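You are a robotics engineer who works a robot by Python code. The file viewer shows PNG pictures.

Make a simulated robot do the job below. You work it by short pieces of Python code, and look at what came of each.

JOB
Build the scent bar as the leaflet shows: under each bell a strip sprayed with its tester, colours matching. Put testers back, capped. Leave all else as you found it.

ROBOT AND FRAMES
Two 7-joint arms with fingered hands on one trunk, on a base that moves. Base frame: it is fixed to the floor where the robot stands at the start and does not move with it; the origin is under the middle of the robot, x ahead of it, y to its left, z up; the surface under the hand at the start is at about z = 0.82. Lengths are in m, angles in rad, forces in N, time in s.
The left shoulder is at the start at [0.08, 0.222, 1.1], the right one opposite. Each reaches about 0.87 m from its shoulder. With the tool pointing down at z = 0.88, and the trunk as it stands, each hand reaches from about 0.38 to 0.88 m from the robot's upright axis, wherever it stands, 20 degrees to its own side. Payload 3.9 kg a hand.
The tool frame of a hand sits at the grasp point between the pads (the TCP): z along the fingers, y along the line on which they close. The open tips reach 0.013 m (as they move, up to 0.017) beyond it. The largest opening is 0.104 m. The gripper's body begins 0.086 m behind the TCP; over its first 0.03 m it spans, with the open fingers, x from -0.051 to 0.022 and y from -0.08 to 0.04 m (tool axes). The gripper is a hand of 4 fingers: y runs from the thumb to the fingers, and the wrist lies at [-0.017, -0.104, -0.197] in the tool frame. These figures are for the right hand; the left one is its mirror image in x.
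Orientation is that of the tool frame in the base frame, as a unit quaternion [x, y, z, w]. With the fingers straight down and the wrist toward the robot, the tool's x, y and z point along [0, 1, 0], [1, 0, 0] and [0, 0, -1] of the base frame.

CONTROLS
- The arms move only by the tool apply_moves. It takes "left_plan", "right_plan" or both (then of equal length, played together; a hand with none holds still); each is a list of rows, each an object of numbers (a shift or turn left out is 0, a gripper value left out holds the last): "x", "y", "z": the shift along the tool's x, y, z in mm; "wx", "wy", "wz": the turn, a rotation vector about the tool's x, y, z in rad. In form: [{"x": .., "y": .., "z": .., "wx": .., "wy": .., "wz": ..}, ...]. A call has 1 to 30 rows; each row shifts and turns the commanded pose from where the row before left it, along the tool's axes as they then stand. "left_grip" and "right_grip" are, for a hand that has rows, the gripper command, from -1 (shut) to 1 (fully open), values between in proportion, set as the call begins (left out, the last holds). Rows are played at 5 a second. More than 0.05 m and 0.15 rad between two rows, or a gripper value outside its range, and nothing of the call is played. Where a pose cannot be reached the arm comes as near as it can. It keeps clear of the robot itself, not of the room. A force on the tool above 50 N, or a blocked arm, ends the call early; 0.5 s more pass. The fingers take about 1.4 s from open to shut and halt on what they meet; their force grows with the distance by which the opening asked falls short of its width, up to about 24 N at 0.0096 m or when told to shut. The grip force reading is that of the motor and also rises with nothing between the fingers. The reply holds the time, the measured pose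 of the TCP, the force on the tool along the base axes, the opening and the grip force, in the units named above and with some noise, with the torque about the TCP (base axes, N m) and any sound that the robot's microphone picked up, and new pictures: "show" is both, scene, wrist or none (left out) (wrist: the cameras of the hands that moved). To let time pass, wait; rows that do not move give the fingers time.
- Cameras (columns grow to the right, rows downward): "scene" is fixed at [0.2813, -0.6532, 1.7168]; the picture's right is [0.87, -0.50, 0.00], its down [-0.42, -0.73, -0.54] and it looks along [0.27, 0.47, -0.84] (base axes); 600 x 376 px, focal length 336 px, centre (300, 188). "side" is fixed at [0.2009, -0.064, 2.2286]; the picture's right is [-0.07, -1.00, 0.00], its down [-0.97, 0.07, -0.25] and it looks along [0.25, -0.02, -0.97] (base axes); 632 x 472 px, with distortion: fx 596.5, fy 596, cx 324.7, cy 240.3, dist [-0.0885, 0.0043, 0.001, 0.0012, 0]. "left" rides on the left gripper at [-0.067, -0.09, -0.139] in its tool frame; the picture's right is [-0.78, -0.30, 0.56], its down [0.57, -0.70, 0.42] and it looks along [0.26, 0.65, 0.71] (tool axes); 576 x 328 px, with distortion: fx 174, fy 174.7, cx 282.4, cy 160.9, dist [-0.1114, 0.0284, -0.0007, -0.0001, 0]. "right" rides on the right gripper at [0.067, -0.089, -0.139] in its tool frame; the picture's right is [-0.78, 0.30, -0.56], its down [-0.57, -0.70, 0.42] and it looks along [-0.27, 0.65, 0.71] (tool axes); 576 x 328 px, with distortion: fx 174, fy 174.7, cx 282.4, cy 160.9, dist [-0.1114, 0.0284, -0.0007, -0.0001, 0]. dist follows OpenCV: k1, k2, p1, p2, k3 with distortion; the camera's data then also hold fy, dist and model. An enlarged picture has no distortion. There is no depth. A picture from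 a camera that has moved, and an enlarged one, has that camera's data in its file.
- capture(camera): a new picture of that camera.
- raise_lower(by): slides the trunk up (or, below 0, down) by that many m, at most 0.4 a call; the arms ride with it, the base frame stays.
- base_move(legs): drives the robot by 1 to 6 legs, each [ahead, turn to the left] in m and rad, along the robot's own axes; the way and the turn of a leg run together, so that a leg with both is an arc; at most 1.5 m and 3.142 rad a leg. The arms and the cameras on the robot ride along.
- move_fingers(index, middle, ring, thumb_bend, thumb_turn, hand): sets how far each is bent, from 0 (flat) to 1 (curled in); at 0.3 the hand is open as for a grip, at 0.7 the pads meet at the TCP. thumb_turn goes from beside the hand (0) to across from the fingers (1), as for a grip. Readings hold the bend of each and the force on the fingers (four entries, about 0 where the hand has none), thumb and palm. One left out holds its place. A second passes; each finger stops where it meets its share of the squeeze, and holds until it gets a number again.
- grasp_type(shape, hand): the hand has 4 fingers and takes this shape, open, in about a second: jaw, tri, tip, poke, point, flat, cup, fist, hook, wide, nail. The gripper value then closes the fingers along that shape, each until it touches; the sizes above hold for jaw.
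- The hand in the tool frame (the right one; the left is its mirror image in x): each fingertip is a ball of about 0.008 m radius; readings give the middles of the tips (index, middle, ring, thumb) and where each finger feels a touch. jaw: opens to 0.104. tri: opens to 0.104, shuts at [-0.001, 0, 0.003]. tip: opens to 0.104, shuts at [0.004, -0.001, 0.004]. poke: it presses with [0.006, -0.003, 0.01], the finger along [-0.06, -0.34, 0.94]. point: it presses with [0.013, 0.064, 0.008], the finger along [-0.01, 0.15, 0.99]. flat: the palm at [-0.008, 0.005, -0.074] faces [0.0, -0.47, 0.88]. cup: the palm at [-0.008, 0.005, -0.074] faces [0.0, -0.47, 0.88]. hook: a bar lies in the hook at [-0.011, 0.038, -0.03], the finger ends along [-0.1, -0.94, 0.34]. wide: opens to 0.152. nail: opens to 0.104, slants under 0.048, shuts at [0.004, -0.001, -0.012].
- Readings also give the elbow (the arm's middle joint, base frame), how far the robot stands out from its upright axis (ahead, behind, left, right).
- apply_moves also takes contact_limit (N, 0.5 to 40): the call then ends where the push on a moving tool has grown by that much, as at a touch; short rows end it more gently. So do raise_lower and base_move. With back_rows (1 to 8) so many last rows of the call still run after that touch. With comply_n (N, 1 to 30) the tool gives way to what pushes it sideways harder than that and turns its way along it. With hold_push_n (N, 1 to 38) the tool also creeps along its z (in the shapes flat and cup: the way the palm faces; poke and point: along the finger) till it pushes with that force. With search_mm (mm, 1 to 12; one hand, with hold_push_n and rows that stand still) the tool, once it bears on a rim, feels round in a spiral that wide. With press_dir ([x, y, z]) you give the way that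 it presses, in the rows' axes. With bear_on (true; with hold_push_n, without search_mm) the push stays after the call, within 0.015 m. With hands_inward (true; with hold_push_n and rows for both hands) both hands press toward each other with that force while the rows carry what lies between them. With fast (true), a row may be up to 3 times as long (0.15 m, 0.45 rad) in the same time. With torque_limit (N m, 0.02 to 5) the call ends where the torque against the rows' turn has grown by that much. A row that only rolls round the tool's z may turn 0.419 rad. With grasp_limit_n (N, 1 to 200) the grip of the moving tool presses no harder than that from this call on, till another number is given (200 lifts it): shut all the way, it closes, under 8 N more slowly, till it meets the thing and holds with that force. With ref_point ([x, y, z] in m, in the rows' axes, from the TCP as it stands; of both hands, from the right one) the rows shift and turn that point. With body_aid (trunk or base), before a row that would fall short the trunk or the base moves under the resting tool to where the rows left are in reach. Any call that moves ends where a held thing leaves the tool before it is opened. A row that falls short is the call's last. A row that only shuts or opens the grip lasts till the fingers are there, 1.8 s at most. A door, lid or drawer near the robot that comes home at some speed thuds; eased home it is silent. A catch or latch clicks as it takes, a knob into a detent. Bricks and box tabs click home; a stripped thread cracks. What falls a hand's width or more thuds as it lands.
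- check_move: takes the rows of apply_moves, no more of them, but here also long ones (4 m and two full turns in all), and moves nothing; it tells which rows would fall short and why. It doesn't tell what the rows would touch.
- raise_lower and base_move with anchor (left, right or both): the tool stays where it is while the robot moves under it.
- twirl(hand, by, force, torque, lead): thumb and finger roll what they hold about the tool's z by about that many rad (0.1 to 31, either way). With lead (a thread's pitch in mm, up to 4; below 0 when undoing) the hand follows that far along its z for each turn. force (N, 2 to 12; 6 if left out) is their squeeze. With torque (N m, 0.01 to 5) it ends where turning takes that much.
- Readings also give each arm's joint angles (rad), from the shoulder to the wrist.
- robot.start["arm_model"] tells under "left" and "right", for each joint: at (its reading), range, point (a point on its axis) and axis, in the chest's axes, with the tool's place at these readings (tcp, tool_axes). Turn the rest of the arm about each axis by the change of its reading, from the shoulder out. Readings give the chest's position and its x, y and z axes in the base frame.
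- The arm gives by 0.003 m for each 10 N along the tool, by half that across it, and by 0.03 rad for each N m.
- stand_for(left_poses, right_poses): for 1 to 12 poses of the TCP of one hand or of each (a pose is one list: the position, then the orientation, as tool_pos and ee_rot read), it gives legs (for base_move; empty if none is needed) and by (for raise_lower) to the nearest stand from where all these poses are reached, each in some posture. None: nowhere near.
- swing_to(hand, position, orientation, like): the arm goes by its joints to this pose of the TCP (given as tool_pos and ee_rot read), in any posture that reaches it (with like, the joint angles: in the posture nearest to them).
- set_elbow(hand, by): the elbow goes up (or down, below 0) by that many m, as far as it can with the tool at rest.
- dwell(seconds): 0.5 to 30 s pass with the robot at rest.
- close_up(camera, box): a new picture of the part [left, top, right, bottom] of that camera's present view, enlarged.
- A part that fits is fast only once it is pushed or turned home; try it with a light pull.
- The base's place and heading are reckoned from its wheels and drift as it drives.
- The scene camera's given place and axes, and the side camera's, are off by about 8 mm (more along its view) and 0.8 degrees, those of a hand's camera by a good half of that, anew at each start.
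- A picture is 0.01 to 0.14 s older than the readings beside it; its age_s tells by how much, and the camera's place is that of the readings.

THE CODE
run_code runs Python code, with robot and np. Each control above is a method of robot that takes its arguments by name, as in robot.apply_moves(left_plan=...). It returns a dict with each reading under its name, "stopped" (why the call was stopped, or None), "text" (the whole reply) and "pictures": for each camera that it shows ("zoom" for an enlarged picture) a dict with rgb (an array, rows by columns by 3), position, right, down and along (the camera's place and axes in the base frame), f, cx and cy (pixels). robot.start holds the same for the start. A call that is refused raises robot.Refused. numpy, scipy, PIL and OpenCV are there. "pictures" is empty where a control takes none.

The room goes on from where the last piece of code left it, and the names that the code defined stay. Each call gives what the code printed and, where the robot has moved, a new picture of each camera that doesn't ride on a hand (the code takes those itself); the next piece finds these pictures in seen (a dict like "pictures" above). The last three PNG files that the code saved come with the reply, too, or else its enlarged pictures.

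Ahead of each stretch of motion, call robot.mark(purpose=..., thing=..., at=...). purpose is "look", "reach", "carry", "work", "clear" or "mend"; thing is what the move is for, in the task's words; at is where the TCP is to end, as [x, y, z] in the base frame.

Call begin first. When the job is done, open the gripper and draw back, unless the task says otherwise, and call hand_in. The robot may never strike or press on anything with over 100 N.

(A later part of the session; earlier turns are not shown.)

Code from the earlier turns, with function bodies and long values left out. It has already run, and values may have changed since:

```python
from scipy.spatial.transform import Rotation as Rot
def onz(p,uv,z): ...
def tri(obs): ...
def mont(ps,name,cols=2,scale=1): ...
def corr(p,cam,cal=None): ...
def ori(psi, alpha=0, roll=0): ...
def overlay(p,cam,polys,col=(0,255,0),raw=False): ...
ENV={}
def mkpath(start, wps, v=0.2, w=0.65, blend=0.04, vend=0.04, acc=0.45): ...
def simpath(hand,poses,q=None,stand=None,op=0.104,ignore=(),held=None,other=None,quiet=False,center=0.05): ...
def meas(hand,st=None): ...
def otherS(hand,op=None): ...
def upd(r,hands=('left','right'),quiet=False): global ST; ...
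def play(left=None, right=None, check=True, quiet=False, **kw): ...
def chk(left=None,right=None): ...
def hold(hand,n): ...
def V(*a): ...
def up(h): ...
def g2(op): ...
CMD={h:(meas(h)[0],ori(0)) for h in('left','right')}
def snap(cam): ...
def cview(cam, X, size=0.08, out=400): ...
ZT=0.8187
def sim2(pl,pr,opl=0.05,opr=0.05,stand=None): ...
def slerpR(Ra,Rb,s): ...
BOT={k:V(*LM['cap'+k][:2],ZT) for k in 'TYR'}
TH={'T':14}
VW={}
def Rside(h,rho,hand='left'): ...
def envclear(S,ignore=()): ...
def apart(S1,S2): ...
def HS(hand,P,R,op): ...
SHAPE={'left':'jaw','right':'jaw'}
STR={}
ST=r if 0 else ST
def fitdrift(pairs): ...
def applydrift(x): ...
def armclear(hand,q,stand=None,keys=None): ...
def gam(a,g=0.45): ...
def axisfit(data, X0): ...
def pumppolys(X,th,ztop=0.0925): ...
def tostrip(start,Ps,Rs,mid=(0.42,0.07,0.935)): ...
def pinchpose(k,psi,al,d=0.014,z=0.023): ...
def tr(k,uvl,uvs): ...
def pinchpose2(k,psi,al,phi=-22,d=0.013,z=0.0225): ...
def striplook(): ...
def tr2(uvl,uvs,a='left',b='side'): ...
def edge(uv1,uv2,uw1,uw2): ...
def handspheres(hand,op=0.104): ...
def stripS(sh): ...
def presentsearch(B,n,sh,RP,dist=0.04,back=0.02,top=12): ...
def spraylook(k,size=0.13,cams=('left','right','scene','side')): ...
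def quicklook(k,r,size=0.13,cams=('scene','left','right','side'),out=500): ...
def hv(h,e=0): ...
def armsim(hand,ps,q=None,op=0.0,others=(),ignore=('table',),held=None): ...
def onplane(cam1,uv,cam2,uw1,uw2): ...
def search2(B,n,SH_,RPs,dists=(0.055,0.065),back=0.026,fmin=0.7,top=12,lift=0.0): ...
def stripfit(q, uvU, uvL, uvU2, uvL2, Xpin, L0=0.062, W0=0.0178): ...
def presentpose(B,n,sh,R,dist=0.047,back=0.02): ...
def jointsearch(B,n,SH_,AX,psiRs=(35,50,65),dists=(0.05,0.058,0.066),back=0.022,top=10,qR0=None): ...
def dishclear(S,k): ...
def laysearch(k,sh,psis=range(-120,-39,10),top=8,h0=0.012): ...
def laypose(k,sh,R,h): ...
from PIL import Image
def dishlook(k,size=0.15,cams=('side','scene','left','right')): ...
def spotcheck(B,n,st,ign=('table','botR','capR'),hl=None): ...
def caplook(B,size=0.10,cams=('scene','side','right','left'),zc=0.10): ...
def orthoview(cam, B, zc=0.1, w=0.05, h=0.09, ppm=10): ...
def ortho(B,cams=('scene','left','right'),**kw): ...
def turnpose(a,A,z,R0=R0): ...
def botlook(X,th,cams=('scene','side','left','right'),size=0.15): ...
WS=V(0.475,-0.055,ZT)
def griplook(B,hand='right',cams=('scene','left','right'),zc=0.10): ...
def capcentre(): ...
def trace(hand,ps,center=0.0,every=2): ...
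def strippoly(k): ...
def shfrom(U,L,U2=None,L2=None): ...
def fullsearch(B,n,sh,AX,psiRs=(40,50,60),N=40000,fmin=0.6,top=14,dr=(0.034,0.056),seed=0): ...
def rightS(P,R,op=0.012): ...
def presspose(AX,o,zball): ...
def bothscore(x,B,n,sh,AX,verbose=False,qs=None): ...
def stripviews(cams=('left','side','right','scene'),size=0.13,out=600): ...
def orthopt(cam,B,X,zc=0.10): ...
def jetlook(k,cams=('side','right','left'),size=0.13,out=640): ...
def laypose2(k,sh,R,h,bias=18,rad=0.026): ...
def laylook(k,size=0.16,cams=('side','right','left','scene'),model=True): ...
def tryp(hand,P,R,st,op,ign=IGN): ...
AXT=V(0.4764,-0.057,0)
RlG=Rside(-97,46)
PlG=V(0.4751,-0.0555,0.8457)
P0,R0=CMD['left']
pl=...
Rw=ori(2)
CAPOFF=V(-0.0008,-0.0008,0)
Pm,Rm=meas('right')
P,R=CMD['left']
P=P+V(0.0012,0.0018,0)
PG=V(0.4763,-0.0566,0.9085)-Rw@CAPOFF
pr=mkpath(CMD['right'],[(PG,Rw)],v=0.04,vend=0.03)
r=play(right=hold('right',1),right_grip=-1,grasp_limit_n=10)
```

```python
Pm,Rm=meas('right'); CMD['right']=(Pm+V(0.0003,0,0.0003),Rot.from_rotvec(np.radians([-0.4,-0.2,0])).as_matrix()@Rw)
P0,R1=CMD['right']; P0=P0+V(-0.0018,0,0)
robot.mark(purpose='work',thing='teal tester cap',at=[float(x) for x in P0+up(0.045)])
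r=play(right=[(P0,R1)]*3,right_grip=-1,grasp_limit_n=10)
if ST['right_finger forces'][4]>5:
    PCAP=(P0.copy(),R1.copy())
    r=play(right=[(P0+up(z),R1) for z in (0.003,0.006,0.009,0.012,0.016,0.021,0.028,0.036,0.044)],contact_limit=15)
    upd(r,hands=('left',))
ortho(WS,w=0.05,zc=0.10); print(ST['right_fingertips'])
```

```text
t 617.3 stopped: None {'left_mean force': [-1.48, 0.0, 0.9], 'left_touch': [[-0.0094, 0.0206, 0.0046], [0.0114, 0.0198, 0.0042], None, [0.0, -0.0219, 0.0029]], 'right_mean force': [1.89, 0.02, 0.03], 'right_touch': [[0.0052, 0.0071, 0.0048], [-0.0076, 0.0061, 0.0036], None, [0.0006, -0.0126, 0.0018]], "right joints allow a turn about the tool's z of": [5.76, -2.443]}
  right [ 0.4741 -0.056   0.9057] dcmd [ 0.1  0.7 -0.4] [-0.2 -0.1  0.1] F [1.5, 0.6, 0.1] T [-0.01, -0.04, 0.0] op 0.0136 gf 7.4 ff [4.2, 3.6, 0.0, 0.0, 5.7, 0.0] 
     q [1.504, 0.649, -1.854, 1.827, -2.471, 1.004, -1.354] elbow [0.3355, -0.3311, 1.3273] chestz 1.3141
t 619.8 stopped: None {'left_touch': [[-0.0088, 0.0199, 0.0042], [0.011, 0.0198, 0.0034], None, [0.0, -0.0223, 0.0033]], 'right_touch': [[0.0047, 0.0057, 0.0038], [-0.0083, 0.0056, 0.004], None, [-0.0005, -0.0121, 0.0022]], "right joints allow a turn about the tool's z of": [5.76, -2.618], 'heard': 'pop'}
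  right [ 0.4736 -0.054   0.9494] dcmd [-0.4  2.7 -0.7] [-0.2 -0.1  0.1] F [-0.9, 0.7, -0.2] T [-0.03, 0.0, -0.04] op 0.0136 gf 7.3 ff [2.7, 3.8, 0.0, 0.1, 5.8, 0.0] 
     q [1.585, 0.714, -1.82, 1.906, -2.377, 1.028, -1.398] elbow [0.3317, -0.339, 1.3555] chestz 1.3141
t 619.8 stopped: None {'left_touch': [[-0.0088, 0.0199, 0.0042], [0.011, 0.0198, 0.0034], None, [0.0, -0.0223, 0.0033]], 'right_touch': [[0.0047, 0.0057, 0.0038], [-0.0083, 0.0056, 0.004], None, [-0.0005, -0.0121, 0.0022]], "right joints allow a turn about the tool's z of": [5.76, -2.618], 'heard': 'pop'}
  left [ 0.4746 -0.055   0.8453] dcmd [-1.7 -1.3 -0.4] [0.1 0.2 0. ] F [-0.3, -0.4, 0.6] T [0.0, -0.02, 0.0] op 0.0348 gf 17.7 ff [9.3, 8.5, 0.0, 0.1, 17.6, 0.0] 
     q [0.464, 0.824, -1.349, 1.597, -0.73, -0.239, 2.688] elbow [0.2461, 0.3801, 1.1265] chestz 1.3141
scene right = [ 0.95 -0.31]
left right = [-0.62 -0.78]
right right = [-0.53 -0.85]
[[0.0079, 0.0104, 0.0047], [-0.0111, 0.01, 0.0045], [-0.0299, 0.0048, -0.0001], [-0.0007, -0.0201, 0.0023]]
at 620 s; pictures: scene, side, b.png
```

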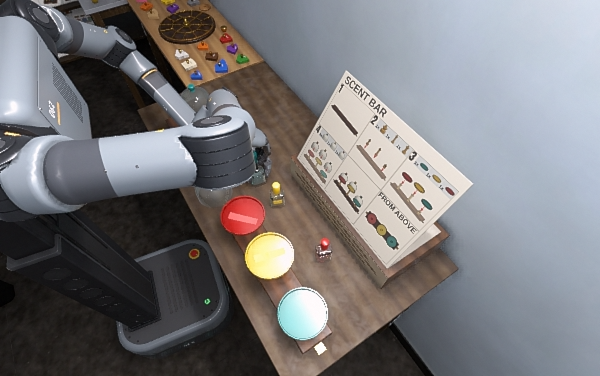

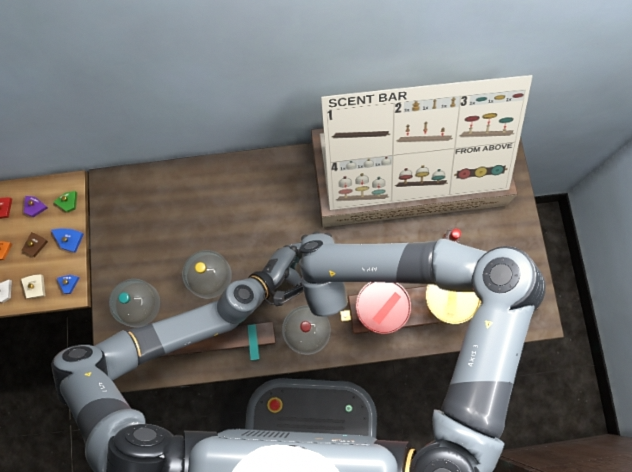

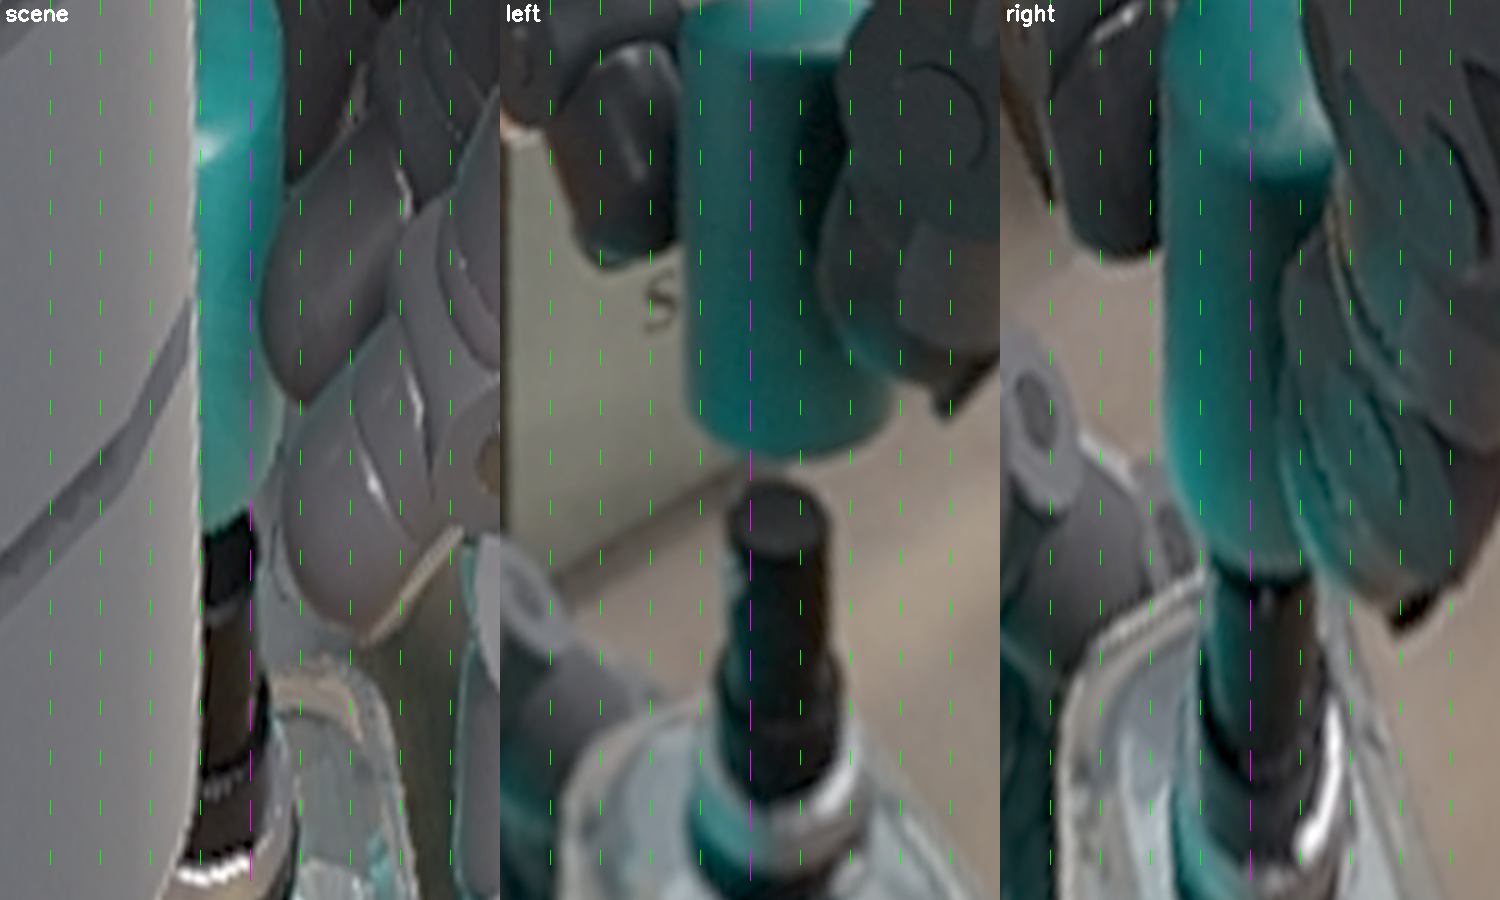

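```python
CAPR=V(-0.0015,-0.003,0); AXT=V(0.474,-0.0562,0); BOT['T']=V(0.4725,-0.0565,ZT)
ENV['botT']=('cyl',BOT['T'][:2].copy(),0.025,ZT,0.8817); ENV['capT']=('cyl',BOT['T'][:2].copy(),0.009,ZT,0.9147)
Pm,Rm=meas('left'); CMD['left']=(Pm+V(0.0005,0.0005,0.0005),CMD['left'][1]); P0,R0=CMD['left']
for psi in (-55,-62,-68):
    Pp,Rp=pinchpose2('T',psi,50,-22,0.017,0.0238); Ppre=Pp-hv(psi)*0.02
    pl1=mkpath(CMD['left'],[(P0-hv(-98)*0.035+up(0.015),R0),(P0-hv(-98)*0.08+up(0.09),R0),(V(0.37,0.10,0.99),slerpR(R0,Rp,0.6)),(Ppre+up(0.10),Rp),(Ppre+up(0.066),Rp)],v=0.18,blend=0.03)
    pl2=mkpath(pl1[-1],[(Ppre,Rp),(Pp,Rp)],v=0.06,blend=0.005)
    print(psi); SHAPE['left']='tri'; simpath('left',pl1,op=0.065,center=0.02,other=otherS('left'),ignore=('botT',))
    SHAPE['left']='tip'; simpath('left',pl1+pl2,op=0.014,center=0.02,ignore=('botT','capT')); chk(left=pl1+pl2)
SHAPE['left']='tri'
```

```text
-55
left rows 14 ikerr 0.000 margin 0.07 self 0.018 dq 0.33 elbowz 1.13 [(15, 'table', 0, 'hand'), (24, 'bellY', 0, 'arm'), (24, 'capT', 0, 'hand'), (34, 'other', 2, 'hand')] q [-1.04  0.16 -0.16  1.93 -0.93  0.88  1.05]
left rows 22 ikerr 0.000 margin 0.07 self 0.004 dq 0.33 elbowz 1.11 [(5, 'table', 20, 'hand'), (10, 'rail', 21, 'hand'), (24, 'bellY', 0, 'arm')] q [-0.88  0.14 -0.21  1.68 -0.84  0.88  0.9 ]
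check: every row is in reach
-62
left rows 14 ikerr 0.000 margin 0.15 self 0.037 dq 0.31 elbowz 1.13 [(15, 'table', 0, 'hand'), (23, 'capT', 0, 'hand'), (24, 'bellY', 0, 'arm'), (34, 'other', 2, 'hand')] q [-0.96  0.3  -0.17  1.91 -0.9   0.89  1.09]
left rows 22 ikerr 0.000 margin 0.15 self 0.024 dq 0.31 elbowz 1.10 [(5, 'table', 20, 'hand'), (11, 'rail', 21, 'hand'), (24, 'bellY', 0, 'arm')] q [-0.81  0.25 -0.23  1.66 -0.84  0.9   0.95]
check: every row is in reach
-68
left rows 14 ikerr 0.000 margin 0.22 self 0.054 dq 0.30 elbowz 1.13 [(15, 'table', 0, 'hand'), (24, 'bellY', 0, 'arm'), (24, 'capT', 0, 'hand'), (34, 'other', 2, 'hand')] q [-0.89  0.41 -0.19  1.88 -0.86  0.91  1.12]
left rows 22 ikerr 0.000 margin 0.22 self 0.040 dq 0.30 elbowz 1.10 [(5, 'table', 20, 'hand'), (11, 'rail', 21, 'hand'), (24, 'bellY', 0, 'arm')] q [-0.75  0.35 -0.26  1.64 -0.82  0.93  0.98]
check: every row is in reach
at 620 s; pictures: scene, side
```

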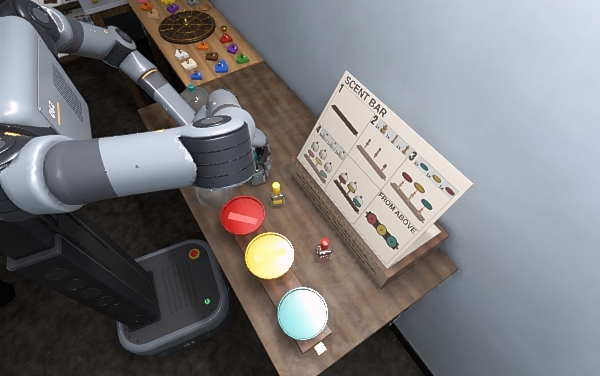

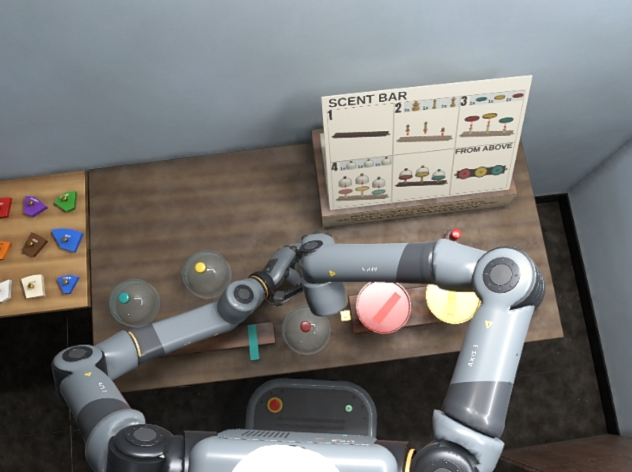

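```python
psi=-57
Pp,Rp=pinchpose2('T',psi,50,-22,0.017,0.0238); Ppre=Pp-hv(psi)*0.02
pl1=mkpath(CMD['left'],[(P0-hv(-98)*0.035+up(0.015),R0),(P0-hv(-98)*0.08+up(0.09),R0),(V(0.37,0.10,0.99),slerpR(R0,Rp,0.6)),(Ppre+up(0.10),Rp),(Ppre+up(0.066),Rp)],v=0.18,blend=0.03)
robot.mark(purpose='reach',thing='teal strip',at=[float(x) for x in Pp])
r=play(left=hold('left',2)+pl1[:3],left_grip=g2(0.065))
snap('left'); im1=orthoview('left',WS,zc=0.08,w=0.06,h=0.07,ppm=10); print(ST['left_opening'])
r=play(left=pl1[3:])
r=robot.grasp_type(shape='tip',hand='left'); upd(r,hands=('left',)); SHAPE['left']='tip'
snap('left'); snap('side'); k='T'; ims=[]
for cam in('left','side'):
    v=cview(cam,STR[k][0]+V(0.02,0,0.0),0.13,700); VW['p',cam]=v; w_=dict(v); w_['rgb']=gam(v['rgb'],0.7); ims.append(overlay(w_,cam,[strippoly(k)]))
Image.fromarray(im1).save('a.png'); mont(ims,'b.png',2,1)
```

```text
t 622.5 stopped: None {'right_touch': [[0.0054, 0.006, 0.0043], [-0.0083, 0.0046, 0.0038], None, [0.0007, -0.0138, 0.0016]], "left joints allow a turn about the tool's z of": [6.283, -2.967]}
  left [0.4816 0.0015 0.8984] dcmd [-1.3  0.4  2.4] [0.1 0.2 0. ] F [0.8, -0.7, 0.2] T [-0.03, 0.01, 0.01] op 0.0658 gf 0.1 ff [0.0, 0.1, 0.1, 0.0, 0.0, 0.0] 
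     q [0.452, 1.058, -1.293, 1.808, -0.586, -0.201, 2.594] elbow [0.2356, 0.4278, 1.1745] chestz 1.3138
left right = [-0.84 -0.54]
0.0658
t 625.1 stopped: None {'right_touch': [[0.0052, 0.0057, 0.0038], [-0.0072, 0.0043, 0.0034], None, [0.0011, -0.0125, 0.0016]], "left joints allow a turn about the tool's z of": [3.665, -0.524]}
  left [0.2784 0.1153 0.9104] dcmd [1.1 0.5 0.2] [0.1 0.2 0. ] F [0.0, 0.0, 0.2] T [0.04, 0.0, 0.03] op 0.0658 gf 0.1 ff [0.0, 0.1, 0.0, 0.1, 0.0, 0.0] 
     q [-1.014, 0.218, -0.173, 1.93, -0.902, 0.859, 1.058] elbow [-0.1469, 0.26, 1.1451] chestz 1.3137
t 626.0 stopped: None {'right_touch': [[0.0046, 0.0055, 0.0041], [-0.0067, 0.0045, 0.0036], None, [0.001, -0.0128, 0.0023]]}
  left [0.2783 0.1157 0.9104] dcmd [1.  0.9 0.2] [0.1 0.2 0.1] F [-0.6, 0.1, 0.3] T [-0.02, -0.01, 0.01] op 0.1037 gf 0.1 ff [0.0, 0.1, 0.0, 0.0, 0.1, 0.0] 
     q [-1.014, 0.22, -0.173, 1.934, -0.904, 0.857, 1.059] elbow [-0.1469, 0.26, 1.1451] chestz 1.3137
at 626 s; pictures: scene, side, a.png, b.png
```

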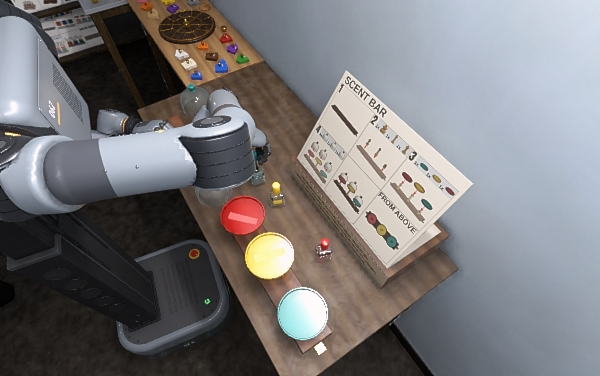

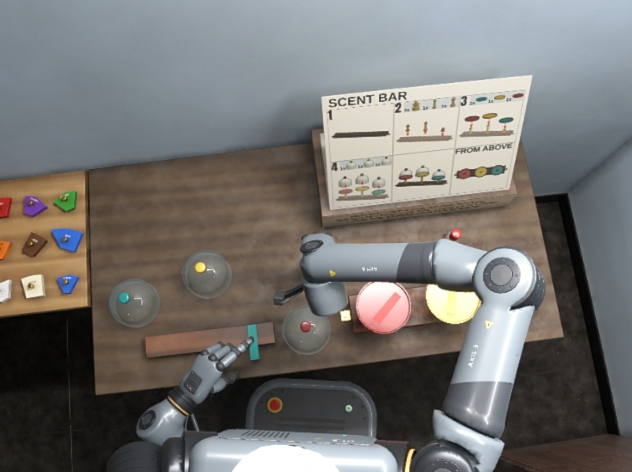

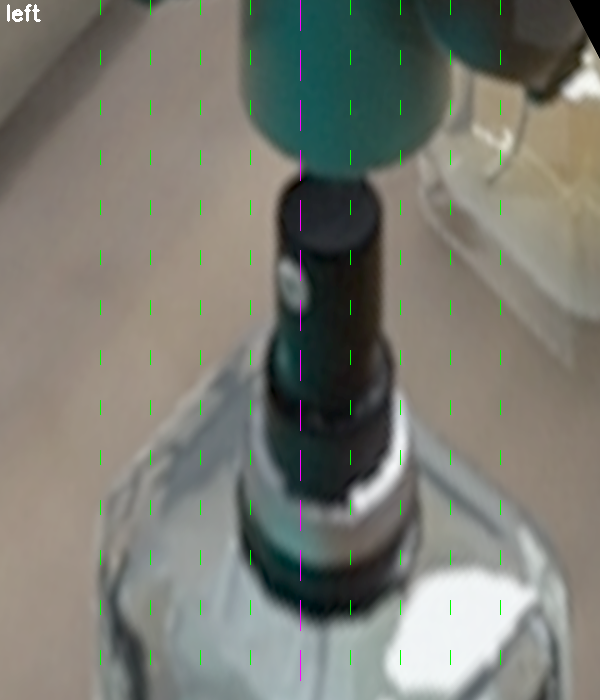

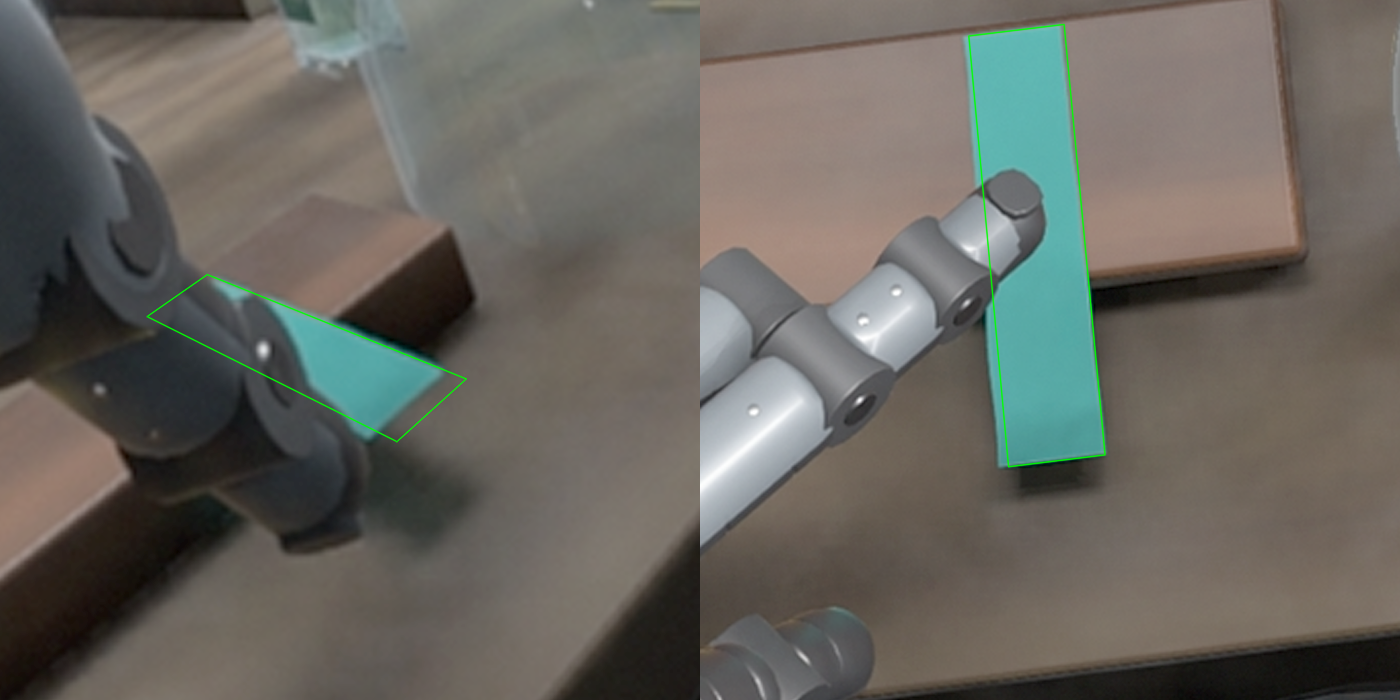

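```python
TH['T']=80
qL=corr(VW['p','left'],'left'); qS=corr(VW['p','side'],'side')
A=tri([(qL,(442,374)),(qS,(405,455))]); B_=tri([(qL,(366,441)),(qS,(299,467))]); print(A,B_)
Pm,Rm=meas('left'); T=Pm+np.array(ST['left_fingertips'])@Rm.T
print('index',(onz(qS,(305,216),T[0][2])-T[0])*1000,'thumb',(onz(qS,(130,652),T[3][2])-T[3])*1000)
for z in (0.840,0.842,0.844): print(z,'left cam',onz(qL,(442,374),z),onz(qL,(366,441),z),'side',onz(qS,(405,455),z),onz(qS,(299,467),z))
```

```text
(array([0.2706, 0.0842, 0.8407]), [np.float64(0.0019759202458274395), np.float64(0.001975920245827437)]) (array([0.2693, 0.1038, 0.841 ]), [np.float64(0.0017587806681650055), np.float64(0.0017587806681650256)])
index [-4.6416 -2.0776  0.    ] thumb [-5.3176 -2.3193  0.    ]
0.84 left cam [0.2731 0.085  0.84  ] [0.2719 0.1044 0.84  ] side [0.2694 0.0827 0.84  ] [0.2684 0.1024 0.84  ]
0.842 left cam [0.2704 0.0867 0.842 ] [0.2692 0.1058 0.842 ] side [0.2693 0.0825 0.842 ] [0.2683 0.1022 0.842 ]
0.844 left cam [0.2677 0.0884 0.844 ] [0.2666 0.1072 0.844 ] side [0.2692 0.0823 0.844 ] [0.2682 0.1019 0.844 ]
at 626 s; pictures: none, as the robot has not moved
```

```python
STR['T']=(V(0.273,0.0945,0.84),V(0.3528,0.0995,0.841))
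Pp,Rp=pinchpose2('T',psi,50,-22,0.0135,0.0238); Pp=Pp-V(0.0007,0.0005,0); Ppre=Pp-hv(psi)*0.02
print(envclear(HS('left',Pp,Rp,0.014),('table',)))
P0,_=CMD['left']
r=play(left=[(P0,Rp),(P0-up(0.004),Rp)]+mkpath((P0-up(0.004),Rp),[(Ppre+up(0.012),Rp)],v=0.07,vend=0.03),left_grip=g2(0.014),grasp_limit_n=3)
r=play(left=mkpath(CMD['left'],[(Ppre,Rp),(Pp,Rp)],v=0.03,vend=0.02,blend=0.005),contact_limit=2.5)
striplook(); print(ST['left_fingertips'])
```

```text
(np.float64(0.010328943678209624), 'rail')
t 629.4 stopped: None {'right_touch': [[0.005, 0.008, 0.0042], [-0.0066, 0.006, 0.004], None, [0.0012, -0.0125, 0.002]], "left joints allow a turn about the tool's z of": [3.84, -1.047]}
  left [0.2778 0.118  0.8568] dcmd [0.8 1.2 0.6] [-0.1  0.1  0.2] F [0.2, -0.4, 0.5] T [0.03, 0.02, 0.0] op 0.0163 gf 0.0 ff [0.0, 0.0, 0.1, 0.0, 0.0, 0.0] 
     q [-0.904, 0.223, -0.202, 1.726, -0.801, 0.892, 0.923] elbow [-0.1262, 0.2682, 1.1213] chestz 1.3158
t 631.0 stopped: None {'right_touch': [[0.0047, 0.0069, 0.0046], [-0.0065, 0.0054, 0.004], None, [0.0007, -0.0133, 0.0031]], "left joints allow a turn about the tool's z of": [3.84, -1.571]}
  left [0.2883 0.1013 0.8432] dcmd [ 0.4  1.3 -1. ] [0.2 0.3 0.2] F [0.3, 0.0, -0.1] T [0.01, 0.03, 0.01] op 0.0163 gf 0.0 ff [0.1, 0.1, 0.1, 0.0, 0.0, 0.0] 
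     q [-0.855, 0.216, -0.244, 1.682, -0.782, 0.853, 0.887] elbow [-0.1158, 0.2655, 1.1119] chestz 1.3157
[[0.2932 0.0883 0.8534]
 [0.2797 0.1039 0.8305]]
[[-0.009, 0.0142, 0.0038], [0.0111, -0.0044, -0.0462], [0.0304, -0.0072, -0.0535], [0.0, -0.0153, 0.003]]
at 631 s; pictures: scene, side, b.png
```

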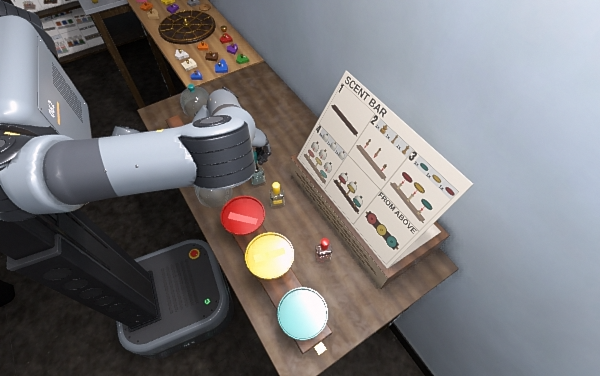

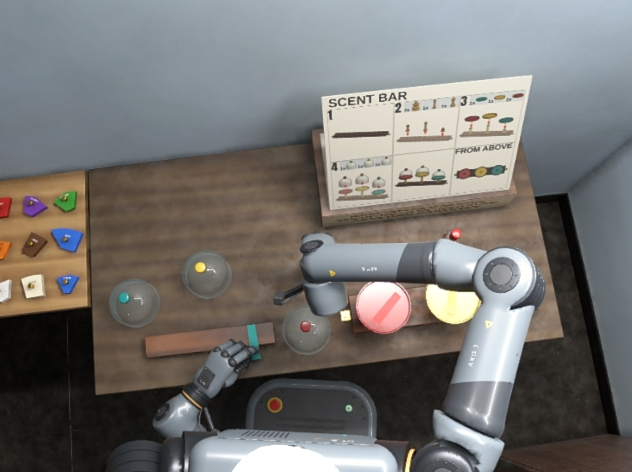

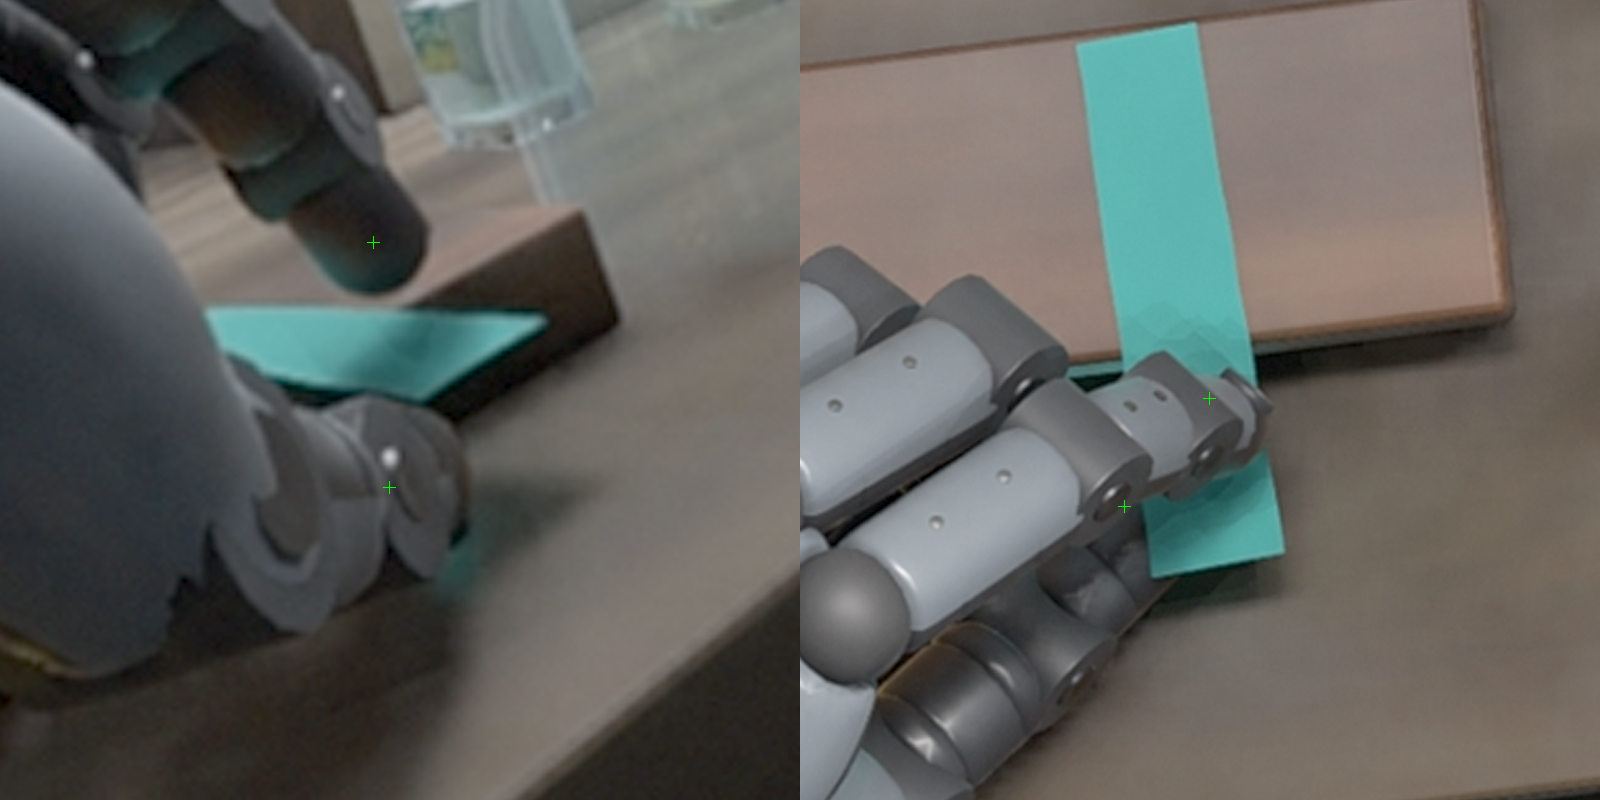

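```python
P0,_=CMD['left']; P1=P0+V(0.0005,-0.003,-0.0005)
r=play(left=[(P1,Rp)],contact_limit=2.5)
r=play(left=hold('left',1),left_grip=-1,grasp_limit_n=3)
striplook(); print(ST['left_fingertips'])
```

```text
t 631.7 stopped: None {'right_touch': [[0.0049, 0.0073, 0.0039], [-0.0075, 0.005, 0.0032], None, [0.0017, -0.0129, 0.0027]], "left joints allow a turn about the tool's z of": [3.84, -1.571]}
  left [0.2878 0.0971 0.844 ] dcmd [-0.6  0.1  0.3] [0.2 0.3 0.2] F [0.3, 0.5, 1.0] T [0.0, -0.01, 0.0] op 0.0163 gf 0.1 ff [0.0, 0.0, 0.0, 0.0, 0.1, 0.1] 
     q [-0.857, 0.209, -0.251, 1.686, -0.787, 0.846, 0.883] elbow [-0.1164, 0.2631, 1.1109] chestz 1.3157
t 633.6 stopped: None {'left_mean force': [0.09, 0.07, 0.0], 'right_mean force': [0.25, 0.0, -0.2], 'right_touch': [[0.0047, 0.0069, 0.0036], [-0.0068, 0.0053, 0.004], None, [0.0006, -0.0132, 0.0031]], "left joints allow a turn about the tool's z of": [3.84, -1.571]}
  left [0.2877 0.0972 0.844 ] dcmd [-0.7  0.2  0.3] [0.2 0.3 0.2] F [-0.5, -0.2, -0.2] T [0.03, 0.0, -0.03] op 0.0 gf 3.0 ff [0.0, 0.0, 0.0, 0.1, 0.0, 0.0] 
     q [-0.857, 0.211, -0.251, 1.686, -0.787, 0.846, 0.885] elbow [-0.1164, 0.2631, 1.1109] chestz 1.3157
[[0.2861 0.0888 0.8457]
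 [0.2839 0.0983 0.836 ]]
[[-0.0075, 0.0027, 0.0036], [0.0101, -0.0033, -0.047], [0.0296, -0.0067, -0.0553], [0.0006, -0.0084, 0.0029]]
at 636 s; pictures: scene, side, b.png
```

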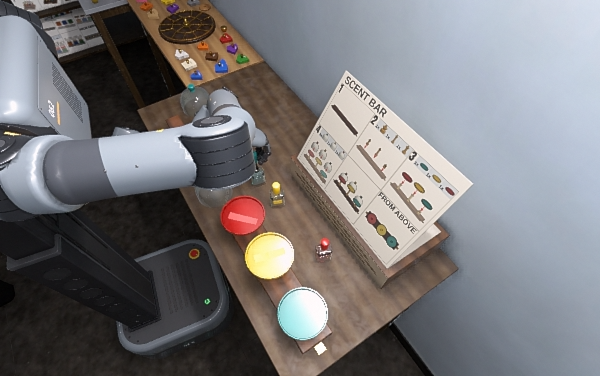

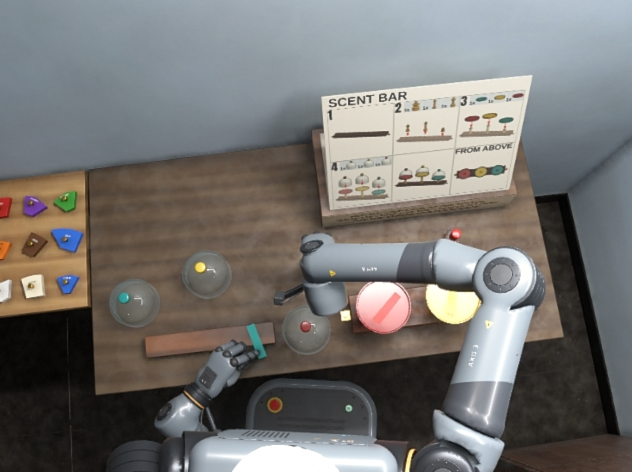

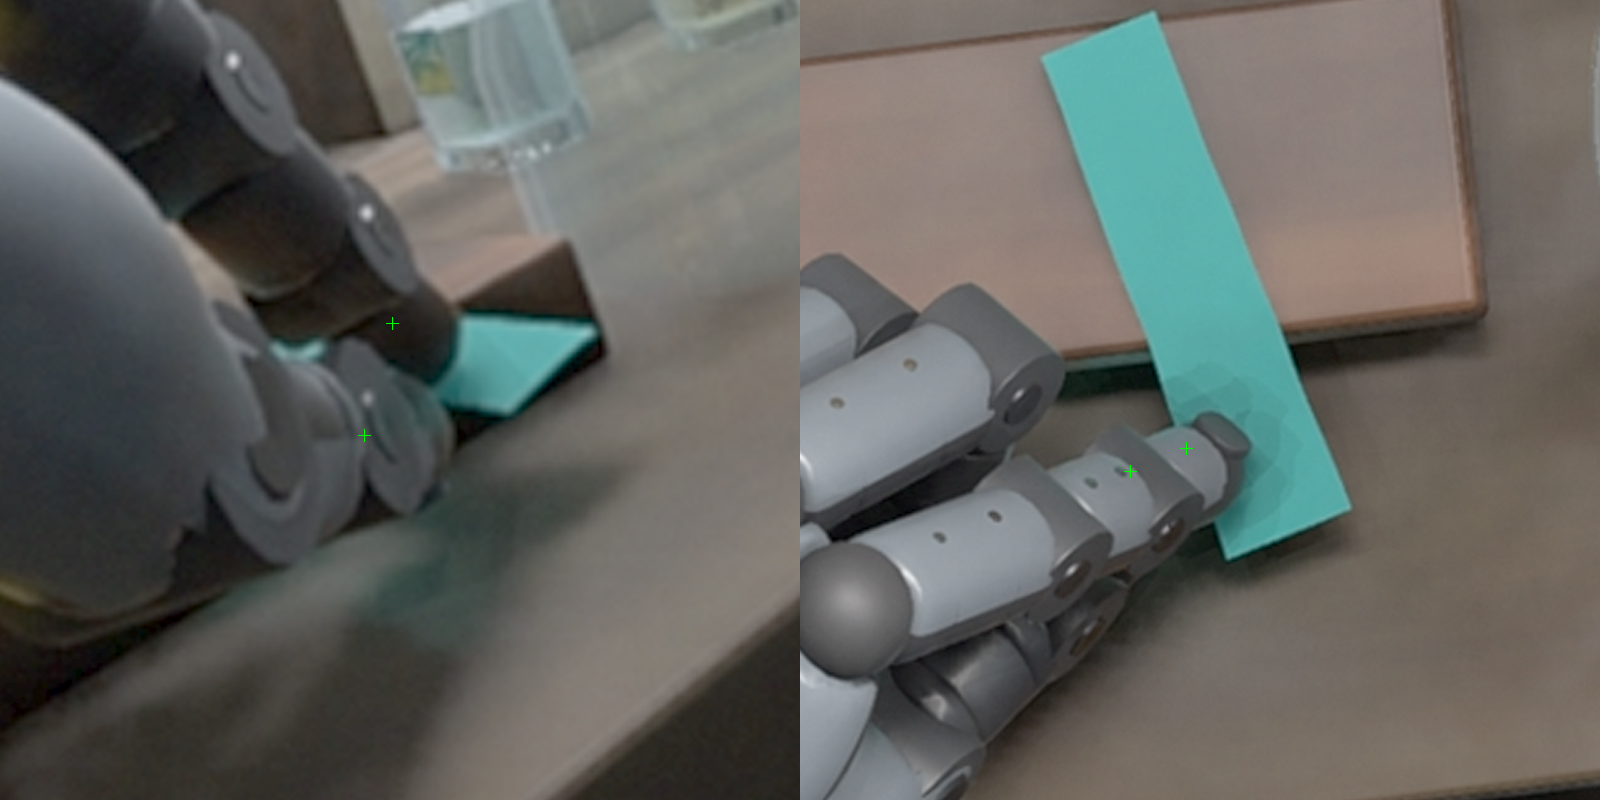

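```python
P0,_=CMD['left']; P1=P0-hv(psi)*0.002
robot.mark(purpose='mend',thing='teal strip',at=[float(x) for x in P1])
r=play(left=[(P1,Rp)]*3,left_grip=g2(0.013))
r=play(left=[(P1-up(z),Rp) for z in (0.001,0.002,0.003,0.004,0.005)],contact_limit=1.5)
striplook(); print(ST['left_fingertips'])
```

```text
t 637.3 stopped: None {'left_mean force': [-0.1, 0.14, 0.07], 'right_mean force': [0.11, 0.28, -0.05], 'right_touch': [[0.0056, 0.007, 0.004], [-0.0069, 0.0057, 0.0038], None, [-0.0004, -0.0136, 0.0033]], "left joints allow a turn about the tool's z of": [3.84, -1.745]}
  left [0.2886 0.0982 0.8432] dcmd [ 1.3 -0.5 -0.5] [0.2 0.3 0.2] F [0.2, 0.7, 0.1] T [0.0, -0.02, 0.0] op 0.0103 gf 0.1 ff [0.0, 0.1, 0.0, 0.1, 0.0, 0.0] 
     q [-0.86, 0.213, -0.248, 1.686, -0.784, 0.85, 0.883] elbow [-0.1171, 0.2661, 1.1111] chestz 1.3157
t 638.7 stopped: stopped in row 4 (left hand): the force on the tool changed by as much as was asked; the commanded pose now lies on the row's line, as far along as the tool got {'left_touch': [None, None, None, [0.0064, -0.0159, 0.0117]], 'right_touch': [[0.0049, 0.0071, 0.0042], [-0.0071, 0.006, 0.0039], None, [-0.0001, -0.0134, 0.0026]], "left joints allow a turn about the tool's z of": [3.84, -1.222], 'stopped in row 4 (left hand)': "the force on the tool changed by as much as was asked; the commanded pose now lies on the row's line, as far along as the tool got"}
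  left [0.2868 0.0995 0.8401] dcmd [-0.5  0.8  1.4] [0.2 0.3 0.2] F [0.6, 0.1, -0.1] T [0.0, 0.01, 0.03] op 0.0124 gf 0.0 ff [0.0, 0.0, 0.1, 0.0, 0.8, 0.0] 
     q [-0.855, 0.211, -0.248, 1.676, -0.78, 0.855, 0.878] elbow [-0.1112, 0.2654, 1.1125] chestz 1.3157
[[0.2919 0.0861 0.8481]
 [0.2781 0.1024 0.829 ]]
[[-0.0086, 0.0129, 0.0055], [0.0108, -0.0042, -0.0461], [0.0301, -0.0077, -0.0541], [-0.0003, -0.0143, 0.0017]]
at 639 s; pictures: scene, side, b.png
```

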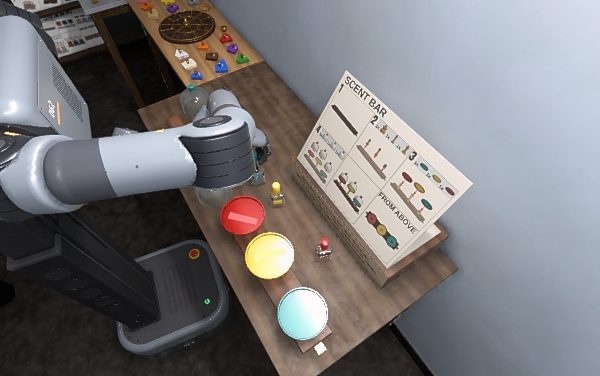

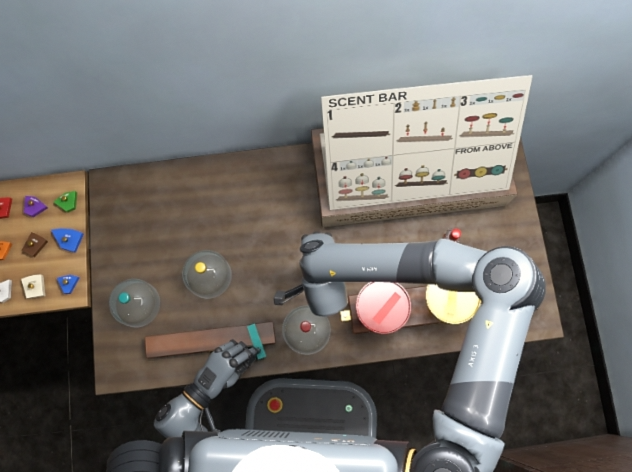

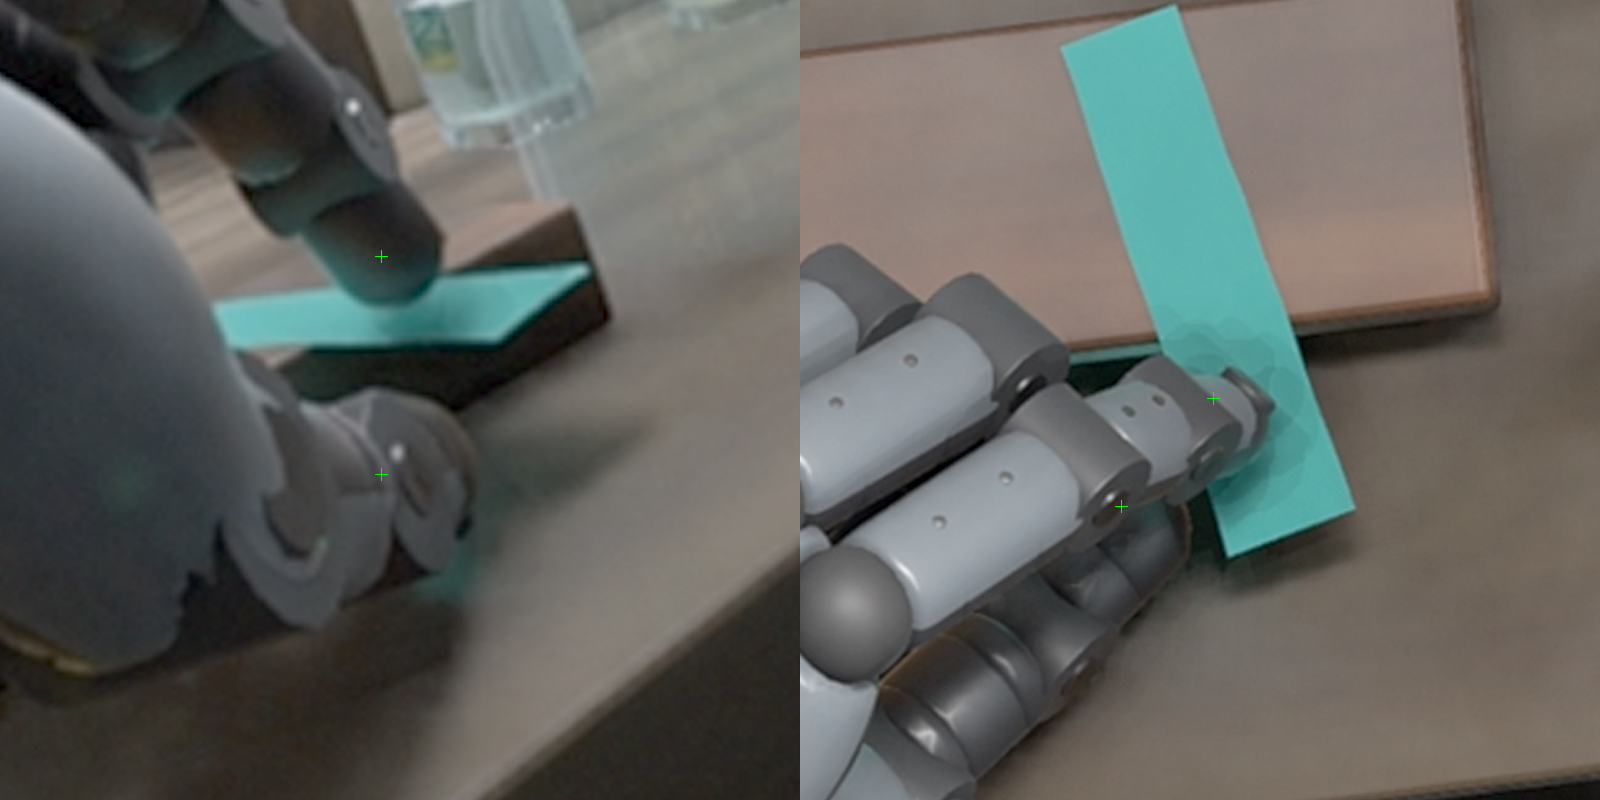

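```python
Pm,Rm=meas('left'); P1=V(P1[0],P1[1],Pm[2]); CMD['left']=(P1.copy(),Rp)
D=V(0.004,-0.0136,0)
robot.mark(purpose='reach',thing='teal strip',at=[float(x) for x in P1+D])
r=play(left=[(P1+up(0.0004)+D*s,Rp) for s in (0.2,0.5,0.8,1.0)],contact_limit=3)
striplook(); print(ST['left_fingertips'])
```

```text
t 640.0 stopped: None {'left_touch': [None, None, None, [0.0071, -0.0173, 0.0129]], 'right_touch': [[0.0054, 0.0067, 0.004], [-0.0071, 0.0052, 0.0044], None, [0.0014, -0.0132, 0.0033]], "left joints allow a turn about the tool's z of": [3.84, -1.047]}
  left [0.2911 0.0846 0.8415] dcmd [-0.2 -0.5  1. ] [0.1 0.2 0.1] F [0.1, -0.6, 2.2] T [-0.02, 0.01, 0.01] op 0.0121 gf 0.0 ff [0.0, 0.0, 0.1, 0.1, 1.6, 0.0] 
     q [-0.841, 0.236, -0.304, 1.691, -0.735, 0.798, 0.84] elbow [-0.1146, 0.2749, 1.1073] chestz 1.3159
[[0.2961 0.0712 0.8495]
 [0.2817 0.0882 0.8283]]
[[-0.0086, 0.0129, 0.0055], [0.0108, -0.0042, -0.0461], [0.0301, -0.0077, -0.0541], [0.0003, -0.0164, 0.0023]]
at 640 s; pictures: scene, side, b.png
```

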